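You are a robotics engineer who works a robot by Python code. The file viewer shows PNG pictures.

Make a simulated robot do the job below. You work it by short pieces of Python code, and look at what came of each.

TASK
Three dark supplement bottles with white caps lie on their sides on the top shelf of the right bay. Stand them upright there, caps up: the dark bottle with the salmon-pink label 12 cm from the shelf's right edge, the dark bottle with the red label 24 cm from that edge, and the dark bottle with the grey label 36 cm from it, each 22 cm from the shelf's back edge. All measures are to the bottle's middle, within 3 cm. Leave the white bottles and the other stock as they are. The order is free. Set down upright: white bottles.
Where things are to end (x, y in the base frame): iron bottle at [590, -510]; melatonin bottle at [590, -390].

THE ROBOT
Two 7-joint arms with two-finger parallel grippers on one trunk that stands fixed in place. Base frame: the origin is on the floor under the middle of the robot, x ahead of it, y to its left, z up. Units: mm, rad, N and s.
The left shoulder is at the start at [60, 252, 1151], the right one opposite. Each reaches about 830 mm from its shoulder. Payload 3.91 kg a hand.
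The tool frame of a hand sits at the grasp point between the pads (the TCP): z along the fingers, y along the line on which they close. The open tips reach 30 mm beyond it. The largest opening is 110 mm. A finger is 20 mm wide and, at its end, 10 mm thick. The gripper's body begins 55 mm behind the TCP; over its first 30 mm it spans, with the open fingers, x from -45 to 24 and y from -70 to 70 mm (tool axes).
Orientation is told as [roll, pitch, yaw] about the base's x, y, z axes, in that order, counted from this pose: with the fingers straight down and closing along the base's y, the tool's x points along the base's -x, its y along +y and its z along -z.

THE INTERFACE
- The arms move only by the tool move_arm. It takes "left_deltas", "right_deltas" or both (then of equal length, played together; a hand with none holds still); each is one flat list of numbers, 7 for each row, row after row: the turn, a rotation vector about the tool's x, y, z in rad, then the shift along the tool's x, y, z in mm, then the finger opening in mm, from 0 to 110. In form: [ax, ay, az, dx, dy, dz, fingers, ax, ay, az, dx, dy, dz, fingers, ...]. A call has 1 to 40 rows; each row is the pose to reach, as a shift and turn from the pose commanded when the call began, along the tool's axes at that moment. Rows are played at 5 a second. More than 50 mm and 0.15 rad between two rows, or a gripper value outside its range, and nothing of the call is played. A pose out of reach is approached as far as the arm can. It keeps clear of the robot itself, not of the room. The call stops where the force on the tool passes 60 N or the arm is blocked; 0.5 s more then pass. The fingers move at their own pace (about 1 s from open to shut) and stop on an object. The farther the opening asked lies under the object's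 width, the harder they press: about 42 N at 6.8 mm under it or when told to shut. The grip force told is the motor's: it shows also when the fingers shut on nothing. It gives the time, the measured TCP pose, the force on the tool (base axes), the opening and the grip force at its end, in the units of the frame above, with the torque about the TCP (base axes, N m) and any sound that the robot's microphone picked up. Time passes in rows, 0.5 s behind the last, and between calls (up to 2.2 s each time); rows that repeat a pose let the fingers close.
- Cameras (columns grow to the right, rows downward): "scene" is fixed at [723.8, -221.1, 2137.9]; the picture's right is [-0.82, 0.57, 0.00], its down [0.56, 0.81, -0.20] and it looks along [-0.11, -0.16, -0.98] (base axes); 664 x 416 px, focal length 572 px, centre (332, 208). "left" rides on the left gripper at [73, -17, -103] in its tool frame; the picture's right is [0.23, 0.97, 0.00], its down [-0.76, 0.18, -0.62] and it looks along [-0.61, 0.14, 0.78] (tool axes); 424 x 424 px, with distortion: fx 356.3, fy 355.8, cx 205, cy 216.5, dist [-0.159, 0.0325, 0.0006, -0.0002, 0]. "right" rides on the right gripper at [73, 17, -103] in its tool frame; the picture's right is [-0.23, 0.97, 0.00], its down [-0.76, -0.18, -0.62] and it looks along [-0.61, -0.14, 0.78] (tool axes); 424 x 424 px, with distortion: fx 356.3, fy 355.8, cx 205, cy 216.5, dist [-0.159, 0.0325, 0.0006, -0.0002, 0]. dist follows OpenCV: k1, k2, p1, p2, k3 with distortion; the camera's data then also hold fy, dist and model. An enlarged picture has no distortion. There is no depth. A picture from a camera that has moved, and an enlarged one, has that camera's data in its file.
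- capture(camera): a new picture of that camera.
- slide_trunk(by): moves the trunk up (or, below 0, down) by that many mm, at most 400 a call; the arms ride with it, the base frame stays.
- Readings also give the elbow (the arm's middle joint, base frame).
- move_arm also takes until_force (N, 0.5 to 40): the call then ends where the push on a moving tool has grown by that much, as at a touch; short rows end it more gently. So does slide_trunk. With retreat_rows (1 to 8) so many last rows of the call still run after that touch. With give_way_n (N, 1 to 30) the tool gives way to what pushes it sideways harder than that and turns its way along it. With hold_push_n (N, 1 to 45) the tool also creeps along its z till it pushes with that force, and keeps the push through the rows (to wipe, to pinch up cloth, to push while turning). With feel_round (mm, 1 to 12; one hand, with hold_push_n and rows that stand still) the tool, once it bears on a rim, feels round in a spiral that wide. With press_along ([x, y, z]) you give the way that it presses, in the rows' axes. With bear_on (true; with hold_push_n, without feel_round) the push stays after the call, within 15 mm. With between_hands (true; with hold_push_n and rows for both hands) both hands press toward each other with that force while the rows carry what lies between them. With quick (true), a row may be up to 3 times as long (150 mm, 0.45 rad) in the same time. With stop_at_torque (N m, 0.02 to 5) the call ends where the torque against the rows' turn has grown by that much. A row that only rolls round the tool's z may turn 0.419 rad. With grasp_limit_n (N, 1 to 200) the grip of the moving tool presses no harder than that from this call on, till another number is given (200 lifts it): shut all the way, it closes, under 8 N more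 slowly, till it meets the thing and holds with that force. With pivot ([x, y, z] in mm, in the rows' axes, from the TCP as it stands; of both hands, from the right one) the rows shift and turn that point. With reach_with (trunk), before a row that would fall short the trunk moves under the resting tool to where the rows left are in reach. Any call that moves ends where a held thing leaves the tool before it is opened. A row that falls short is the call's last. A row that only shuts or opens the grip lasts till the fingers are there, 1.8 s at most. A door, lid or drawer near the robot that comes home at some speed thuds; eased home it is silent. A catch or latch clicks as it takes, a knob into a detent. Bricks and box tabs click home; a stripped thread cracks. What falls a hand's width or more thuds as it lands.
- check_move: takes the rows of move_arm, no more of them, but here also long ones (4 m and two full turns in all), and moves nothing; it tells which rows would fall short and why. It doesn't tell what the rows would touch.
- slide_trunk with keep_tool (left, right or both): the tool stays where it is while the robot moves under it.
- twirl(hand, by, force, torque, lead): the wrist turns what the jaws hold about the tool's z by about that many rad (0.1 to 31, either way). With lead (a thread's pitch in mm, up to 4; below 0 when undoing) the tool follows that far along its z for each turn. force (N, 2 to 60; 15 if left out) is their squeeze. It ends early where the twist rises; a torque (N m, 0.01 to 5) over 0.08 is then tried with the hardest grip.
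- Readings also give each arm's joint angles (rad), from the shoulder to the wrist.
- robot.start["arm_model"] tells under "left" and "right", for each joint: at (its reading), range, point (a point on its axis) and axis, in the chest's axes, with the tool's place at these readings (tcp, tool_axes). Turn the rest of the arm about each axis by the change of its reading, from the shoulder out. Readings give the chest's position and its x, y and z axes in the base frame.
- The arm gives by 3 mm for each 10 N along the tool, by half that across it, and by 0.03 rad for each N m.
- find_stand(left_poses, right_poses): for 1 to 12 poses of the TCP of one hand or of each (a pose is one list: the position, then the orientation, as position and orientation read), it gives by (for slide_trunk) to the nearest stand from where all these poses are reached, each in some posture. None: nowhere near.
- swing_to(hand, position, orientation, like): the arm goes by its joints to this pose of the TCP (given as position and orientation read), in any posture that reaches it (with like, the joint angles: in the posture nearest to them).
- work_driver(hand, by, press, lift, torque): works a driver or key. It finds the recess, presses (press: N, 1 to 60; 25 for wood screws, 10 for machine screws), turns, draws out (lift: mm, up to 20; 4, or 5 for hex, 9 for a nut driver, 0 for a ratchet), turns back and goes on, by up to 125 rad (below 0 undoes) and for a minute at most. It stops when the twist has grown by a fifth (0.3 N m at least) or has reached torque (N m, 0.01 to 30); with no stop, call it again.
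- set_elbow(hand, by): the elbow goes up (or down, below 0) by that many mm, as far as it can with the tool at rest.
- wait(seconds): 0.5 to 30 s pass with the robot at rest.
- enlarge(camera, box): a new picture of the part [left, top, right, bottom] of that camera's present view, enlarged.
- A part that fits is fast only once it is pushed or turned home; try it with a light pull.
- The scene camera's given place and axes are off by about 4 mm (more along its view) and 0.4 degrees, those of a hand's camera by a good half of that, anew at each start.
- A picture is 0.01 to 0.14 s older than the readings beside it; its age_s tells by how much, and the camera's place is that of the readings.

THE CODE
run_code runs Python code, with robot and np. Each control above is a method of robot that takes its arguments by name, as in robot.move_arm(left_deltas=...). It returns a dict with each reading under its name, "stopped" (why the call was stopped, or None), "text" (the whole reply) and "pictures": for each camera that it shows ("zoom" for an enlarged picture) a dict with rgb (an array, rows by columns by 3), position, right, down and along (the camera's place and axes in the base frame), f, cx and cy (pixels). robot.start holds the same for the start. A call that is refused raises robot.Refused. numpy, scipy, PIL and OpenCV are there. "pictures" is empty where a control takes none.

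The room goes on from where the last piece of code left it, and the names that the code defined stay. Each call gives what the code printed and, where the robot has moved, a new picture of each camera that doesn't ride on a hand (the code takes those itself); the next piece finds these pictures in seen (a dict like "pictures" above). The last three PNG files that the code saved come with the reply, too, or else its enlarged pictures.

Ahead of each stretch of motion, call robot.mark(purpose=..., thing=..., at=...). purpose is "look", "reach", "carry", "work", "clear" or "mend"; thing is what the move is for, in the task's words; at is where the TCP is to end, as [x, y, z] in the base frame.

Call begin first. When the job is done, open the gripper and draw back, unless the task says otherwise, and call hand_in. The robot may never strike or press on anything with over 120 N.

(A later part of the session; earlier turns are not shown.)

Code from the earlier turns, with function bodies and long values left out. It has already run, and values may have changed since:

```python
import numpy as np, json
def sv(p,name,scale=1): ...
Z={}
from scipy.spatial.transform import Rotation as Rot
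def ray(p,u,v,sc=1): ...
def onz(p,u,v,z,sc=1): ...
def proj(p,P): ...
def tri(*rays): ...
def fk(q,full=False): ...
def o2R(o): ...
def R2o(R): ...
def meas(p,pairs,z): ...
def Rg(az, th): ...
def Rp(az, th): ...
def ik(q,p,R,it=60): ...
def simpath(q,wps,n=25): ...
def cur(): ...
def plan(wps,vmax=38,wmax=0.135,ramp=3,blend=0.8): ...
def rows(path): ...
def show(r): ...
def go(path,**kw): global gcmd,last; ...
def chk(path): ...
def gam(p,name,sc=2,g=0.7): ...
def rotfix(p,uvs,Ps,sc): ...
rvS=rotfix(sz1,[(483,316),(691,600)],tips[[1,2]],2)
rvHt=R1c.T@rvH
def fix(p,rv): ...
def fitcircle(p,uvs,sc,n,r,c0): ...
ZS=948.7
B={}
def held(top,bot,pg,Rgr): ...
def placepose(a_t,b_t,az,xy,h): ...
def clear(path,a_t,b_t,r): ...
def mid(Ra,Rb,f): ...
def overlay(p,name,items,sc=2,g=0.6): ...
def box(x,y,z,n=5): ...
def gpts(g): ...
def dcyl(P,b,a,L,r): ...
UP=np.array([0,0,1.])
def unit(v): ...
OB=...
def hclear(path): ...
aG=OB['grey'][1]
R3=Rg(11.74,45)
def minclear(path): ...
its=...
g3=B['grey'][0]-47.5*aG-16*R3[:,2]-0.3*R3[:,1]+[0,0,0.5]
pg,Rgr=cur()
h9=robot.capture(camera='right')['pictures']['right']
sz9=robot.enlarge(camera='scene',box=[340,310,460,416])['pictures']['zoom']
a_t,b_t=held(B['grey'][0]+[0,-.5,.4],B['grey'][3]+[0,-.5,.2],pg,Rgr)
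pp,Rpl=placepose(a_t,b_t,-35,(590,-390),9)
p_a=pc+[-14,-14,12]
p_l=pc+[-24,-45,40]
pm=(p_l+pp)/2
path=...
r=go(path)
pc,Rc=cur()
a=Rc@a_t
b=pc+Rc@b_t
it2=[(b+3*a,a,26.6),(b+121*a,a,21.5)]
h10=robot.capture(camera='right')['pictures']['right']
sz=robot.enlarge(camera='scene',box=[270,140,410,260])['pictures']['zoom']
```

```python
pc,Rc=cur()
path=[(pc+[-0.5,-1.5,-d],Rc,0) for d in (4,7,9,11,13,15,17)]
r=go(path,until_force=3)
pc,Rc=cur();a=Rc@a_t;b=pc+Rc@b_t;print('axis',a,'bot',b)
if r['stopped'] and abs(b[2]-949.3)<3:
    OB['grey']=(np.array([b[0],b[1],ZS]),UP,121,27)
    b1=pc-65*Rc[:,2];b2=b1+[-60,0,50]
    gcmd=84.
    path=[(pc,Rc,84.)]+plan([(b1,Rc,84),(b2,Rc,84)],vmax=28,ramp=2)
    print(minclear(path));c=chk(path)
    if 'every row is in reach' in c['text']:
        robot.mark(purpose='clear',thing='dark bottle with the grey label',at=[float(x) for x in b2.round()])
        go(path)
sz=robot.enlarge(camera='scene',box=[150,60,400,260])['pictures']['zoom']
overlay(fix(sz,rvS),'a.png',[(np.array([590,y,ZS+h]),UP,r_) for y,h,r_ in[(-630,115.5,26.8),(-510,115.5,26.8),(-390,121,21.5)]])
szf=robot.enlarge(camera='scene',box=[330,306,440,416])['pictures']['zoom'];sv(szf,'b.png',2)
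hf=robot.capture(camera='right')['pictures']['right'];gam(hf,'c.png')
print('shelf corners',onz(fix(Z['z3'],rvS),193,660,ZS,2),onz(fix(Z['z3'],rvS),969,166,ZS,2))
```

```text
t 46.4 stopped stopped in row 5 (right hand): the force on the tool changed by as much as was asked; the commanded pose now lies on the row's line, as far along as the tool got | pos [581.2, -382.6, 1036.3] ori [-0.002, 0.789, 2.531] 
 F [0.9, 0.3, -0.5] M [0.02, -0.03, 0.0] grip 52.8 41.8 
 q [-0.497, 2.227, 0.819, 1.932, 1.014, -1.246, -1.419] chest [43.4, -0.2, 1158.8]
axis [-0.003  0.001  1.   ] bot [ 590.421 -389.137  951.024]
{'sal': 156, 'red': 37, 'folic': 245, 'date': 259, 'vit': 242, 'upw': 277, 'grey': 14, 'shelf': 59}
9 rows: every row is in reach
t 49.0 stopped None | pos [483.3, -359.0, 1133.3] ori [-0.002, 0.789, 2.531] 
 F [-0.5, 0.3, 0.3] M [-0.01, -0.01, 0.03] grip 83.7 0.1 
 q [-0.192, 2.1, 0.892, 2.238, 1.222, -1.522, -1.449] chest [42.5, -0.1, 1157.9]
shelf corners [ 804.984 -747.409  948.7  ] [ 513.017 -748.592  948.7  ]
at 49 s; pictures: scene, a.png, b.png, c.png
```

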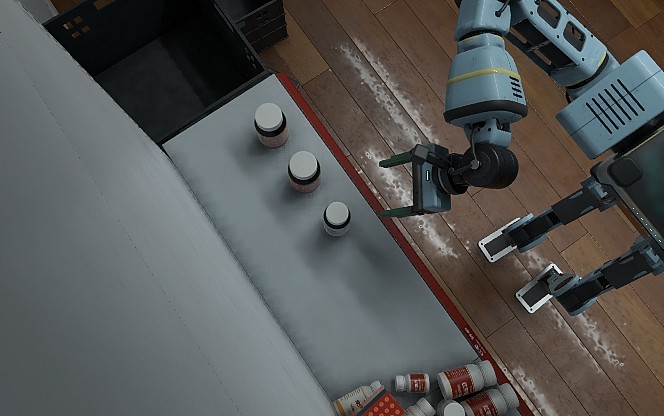

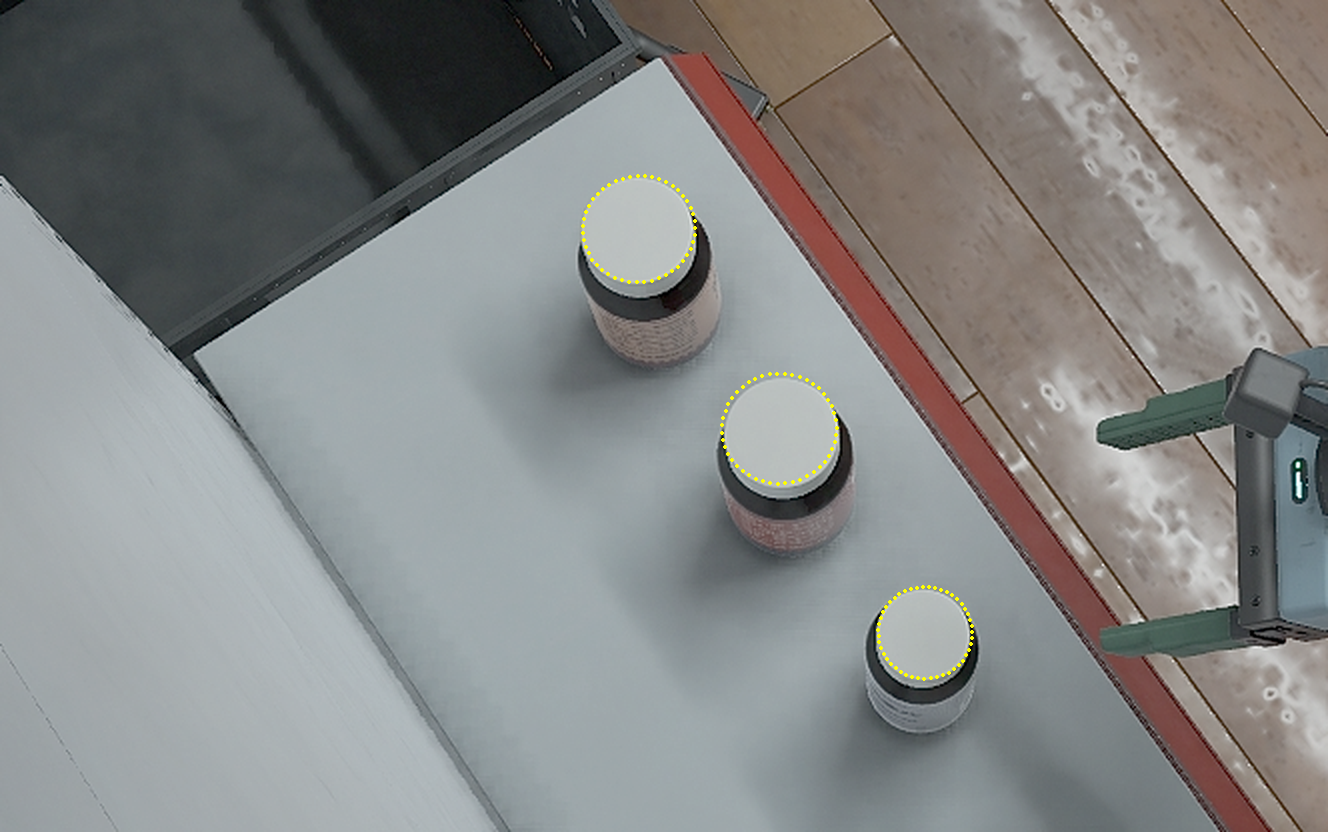

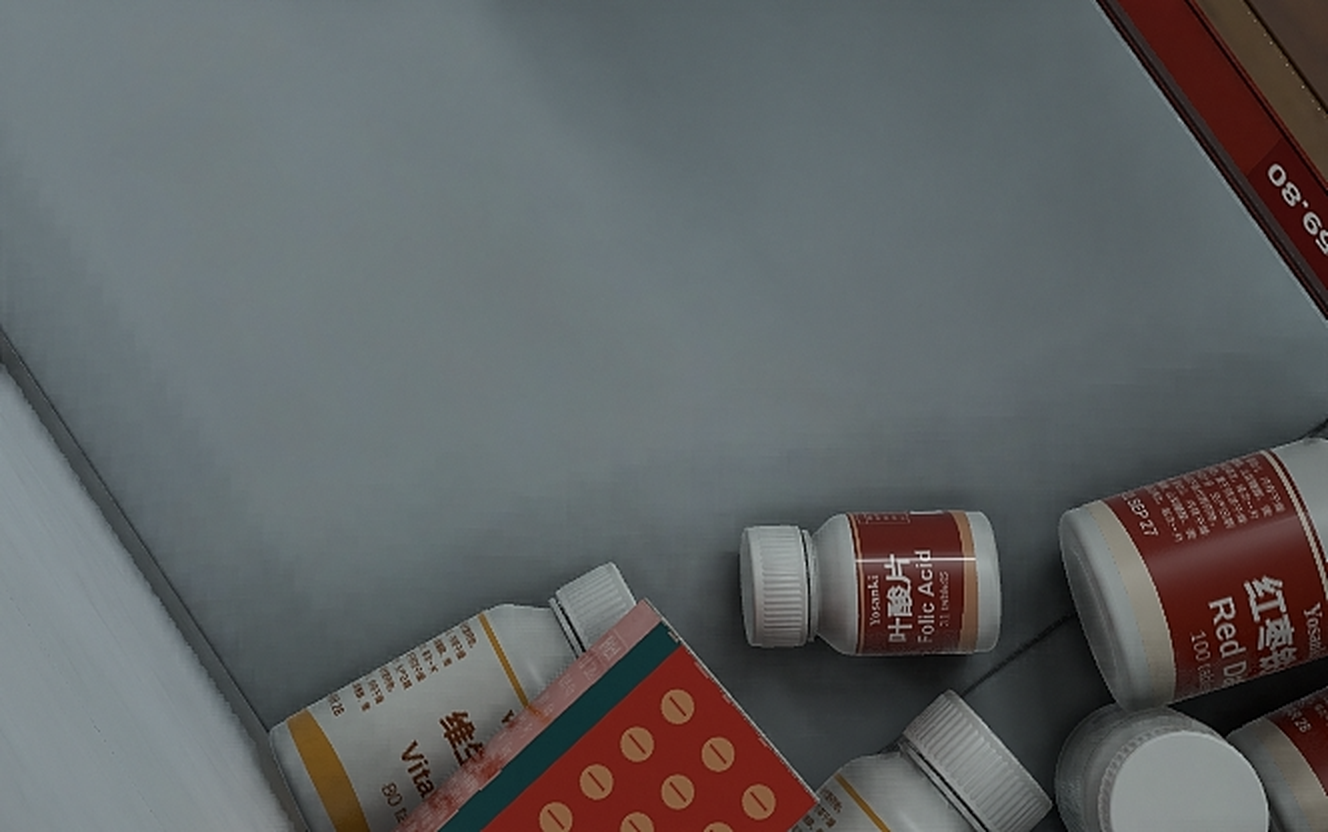

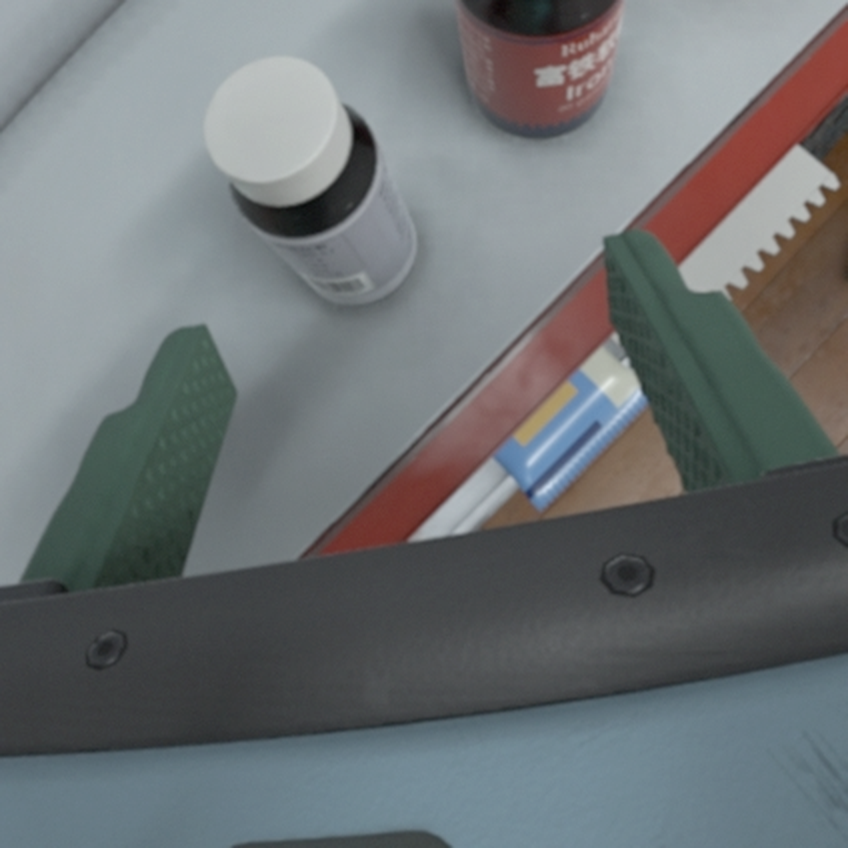

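Request:
hand_in()

```text
Handed in.
```

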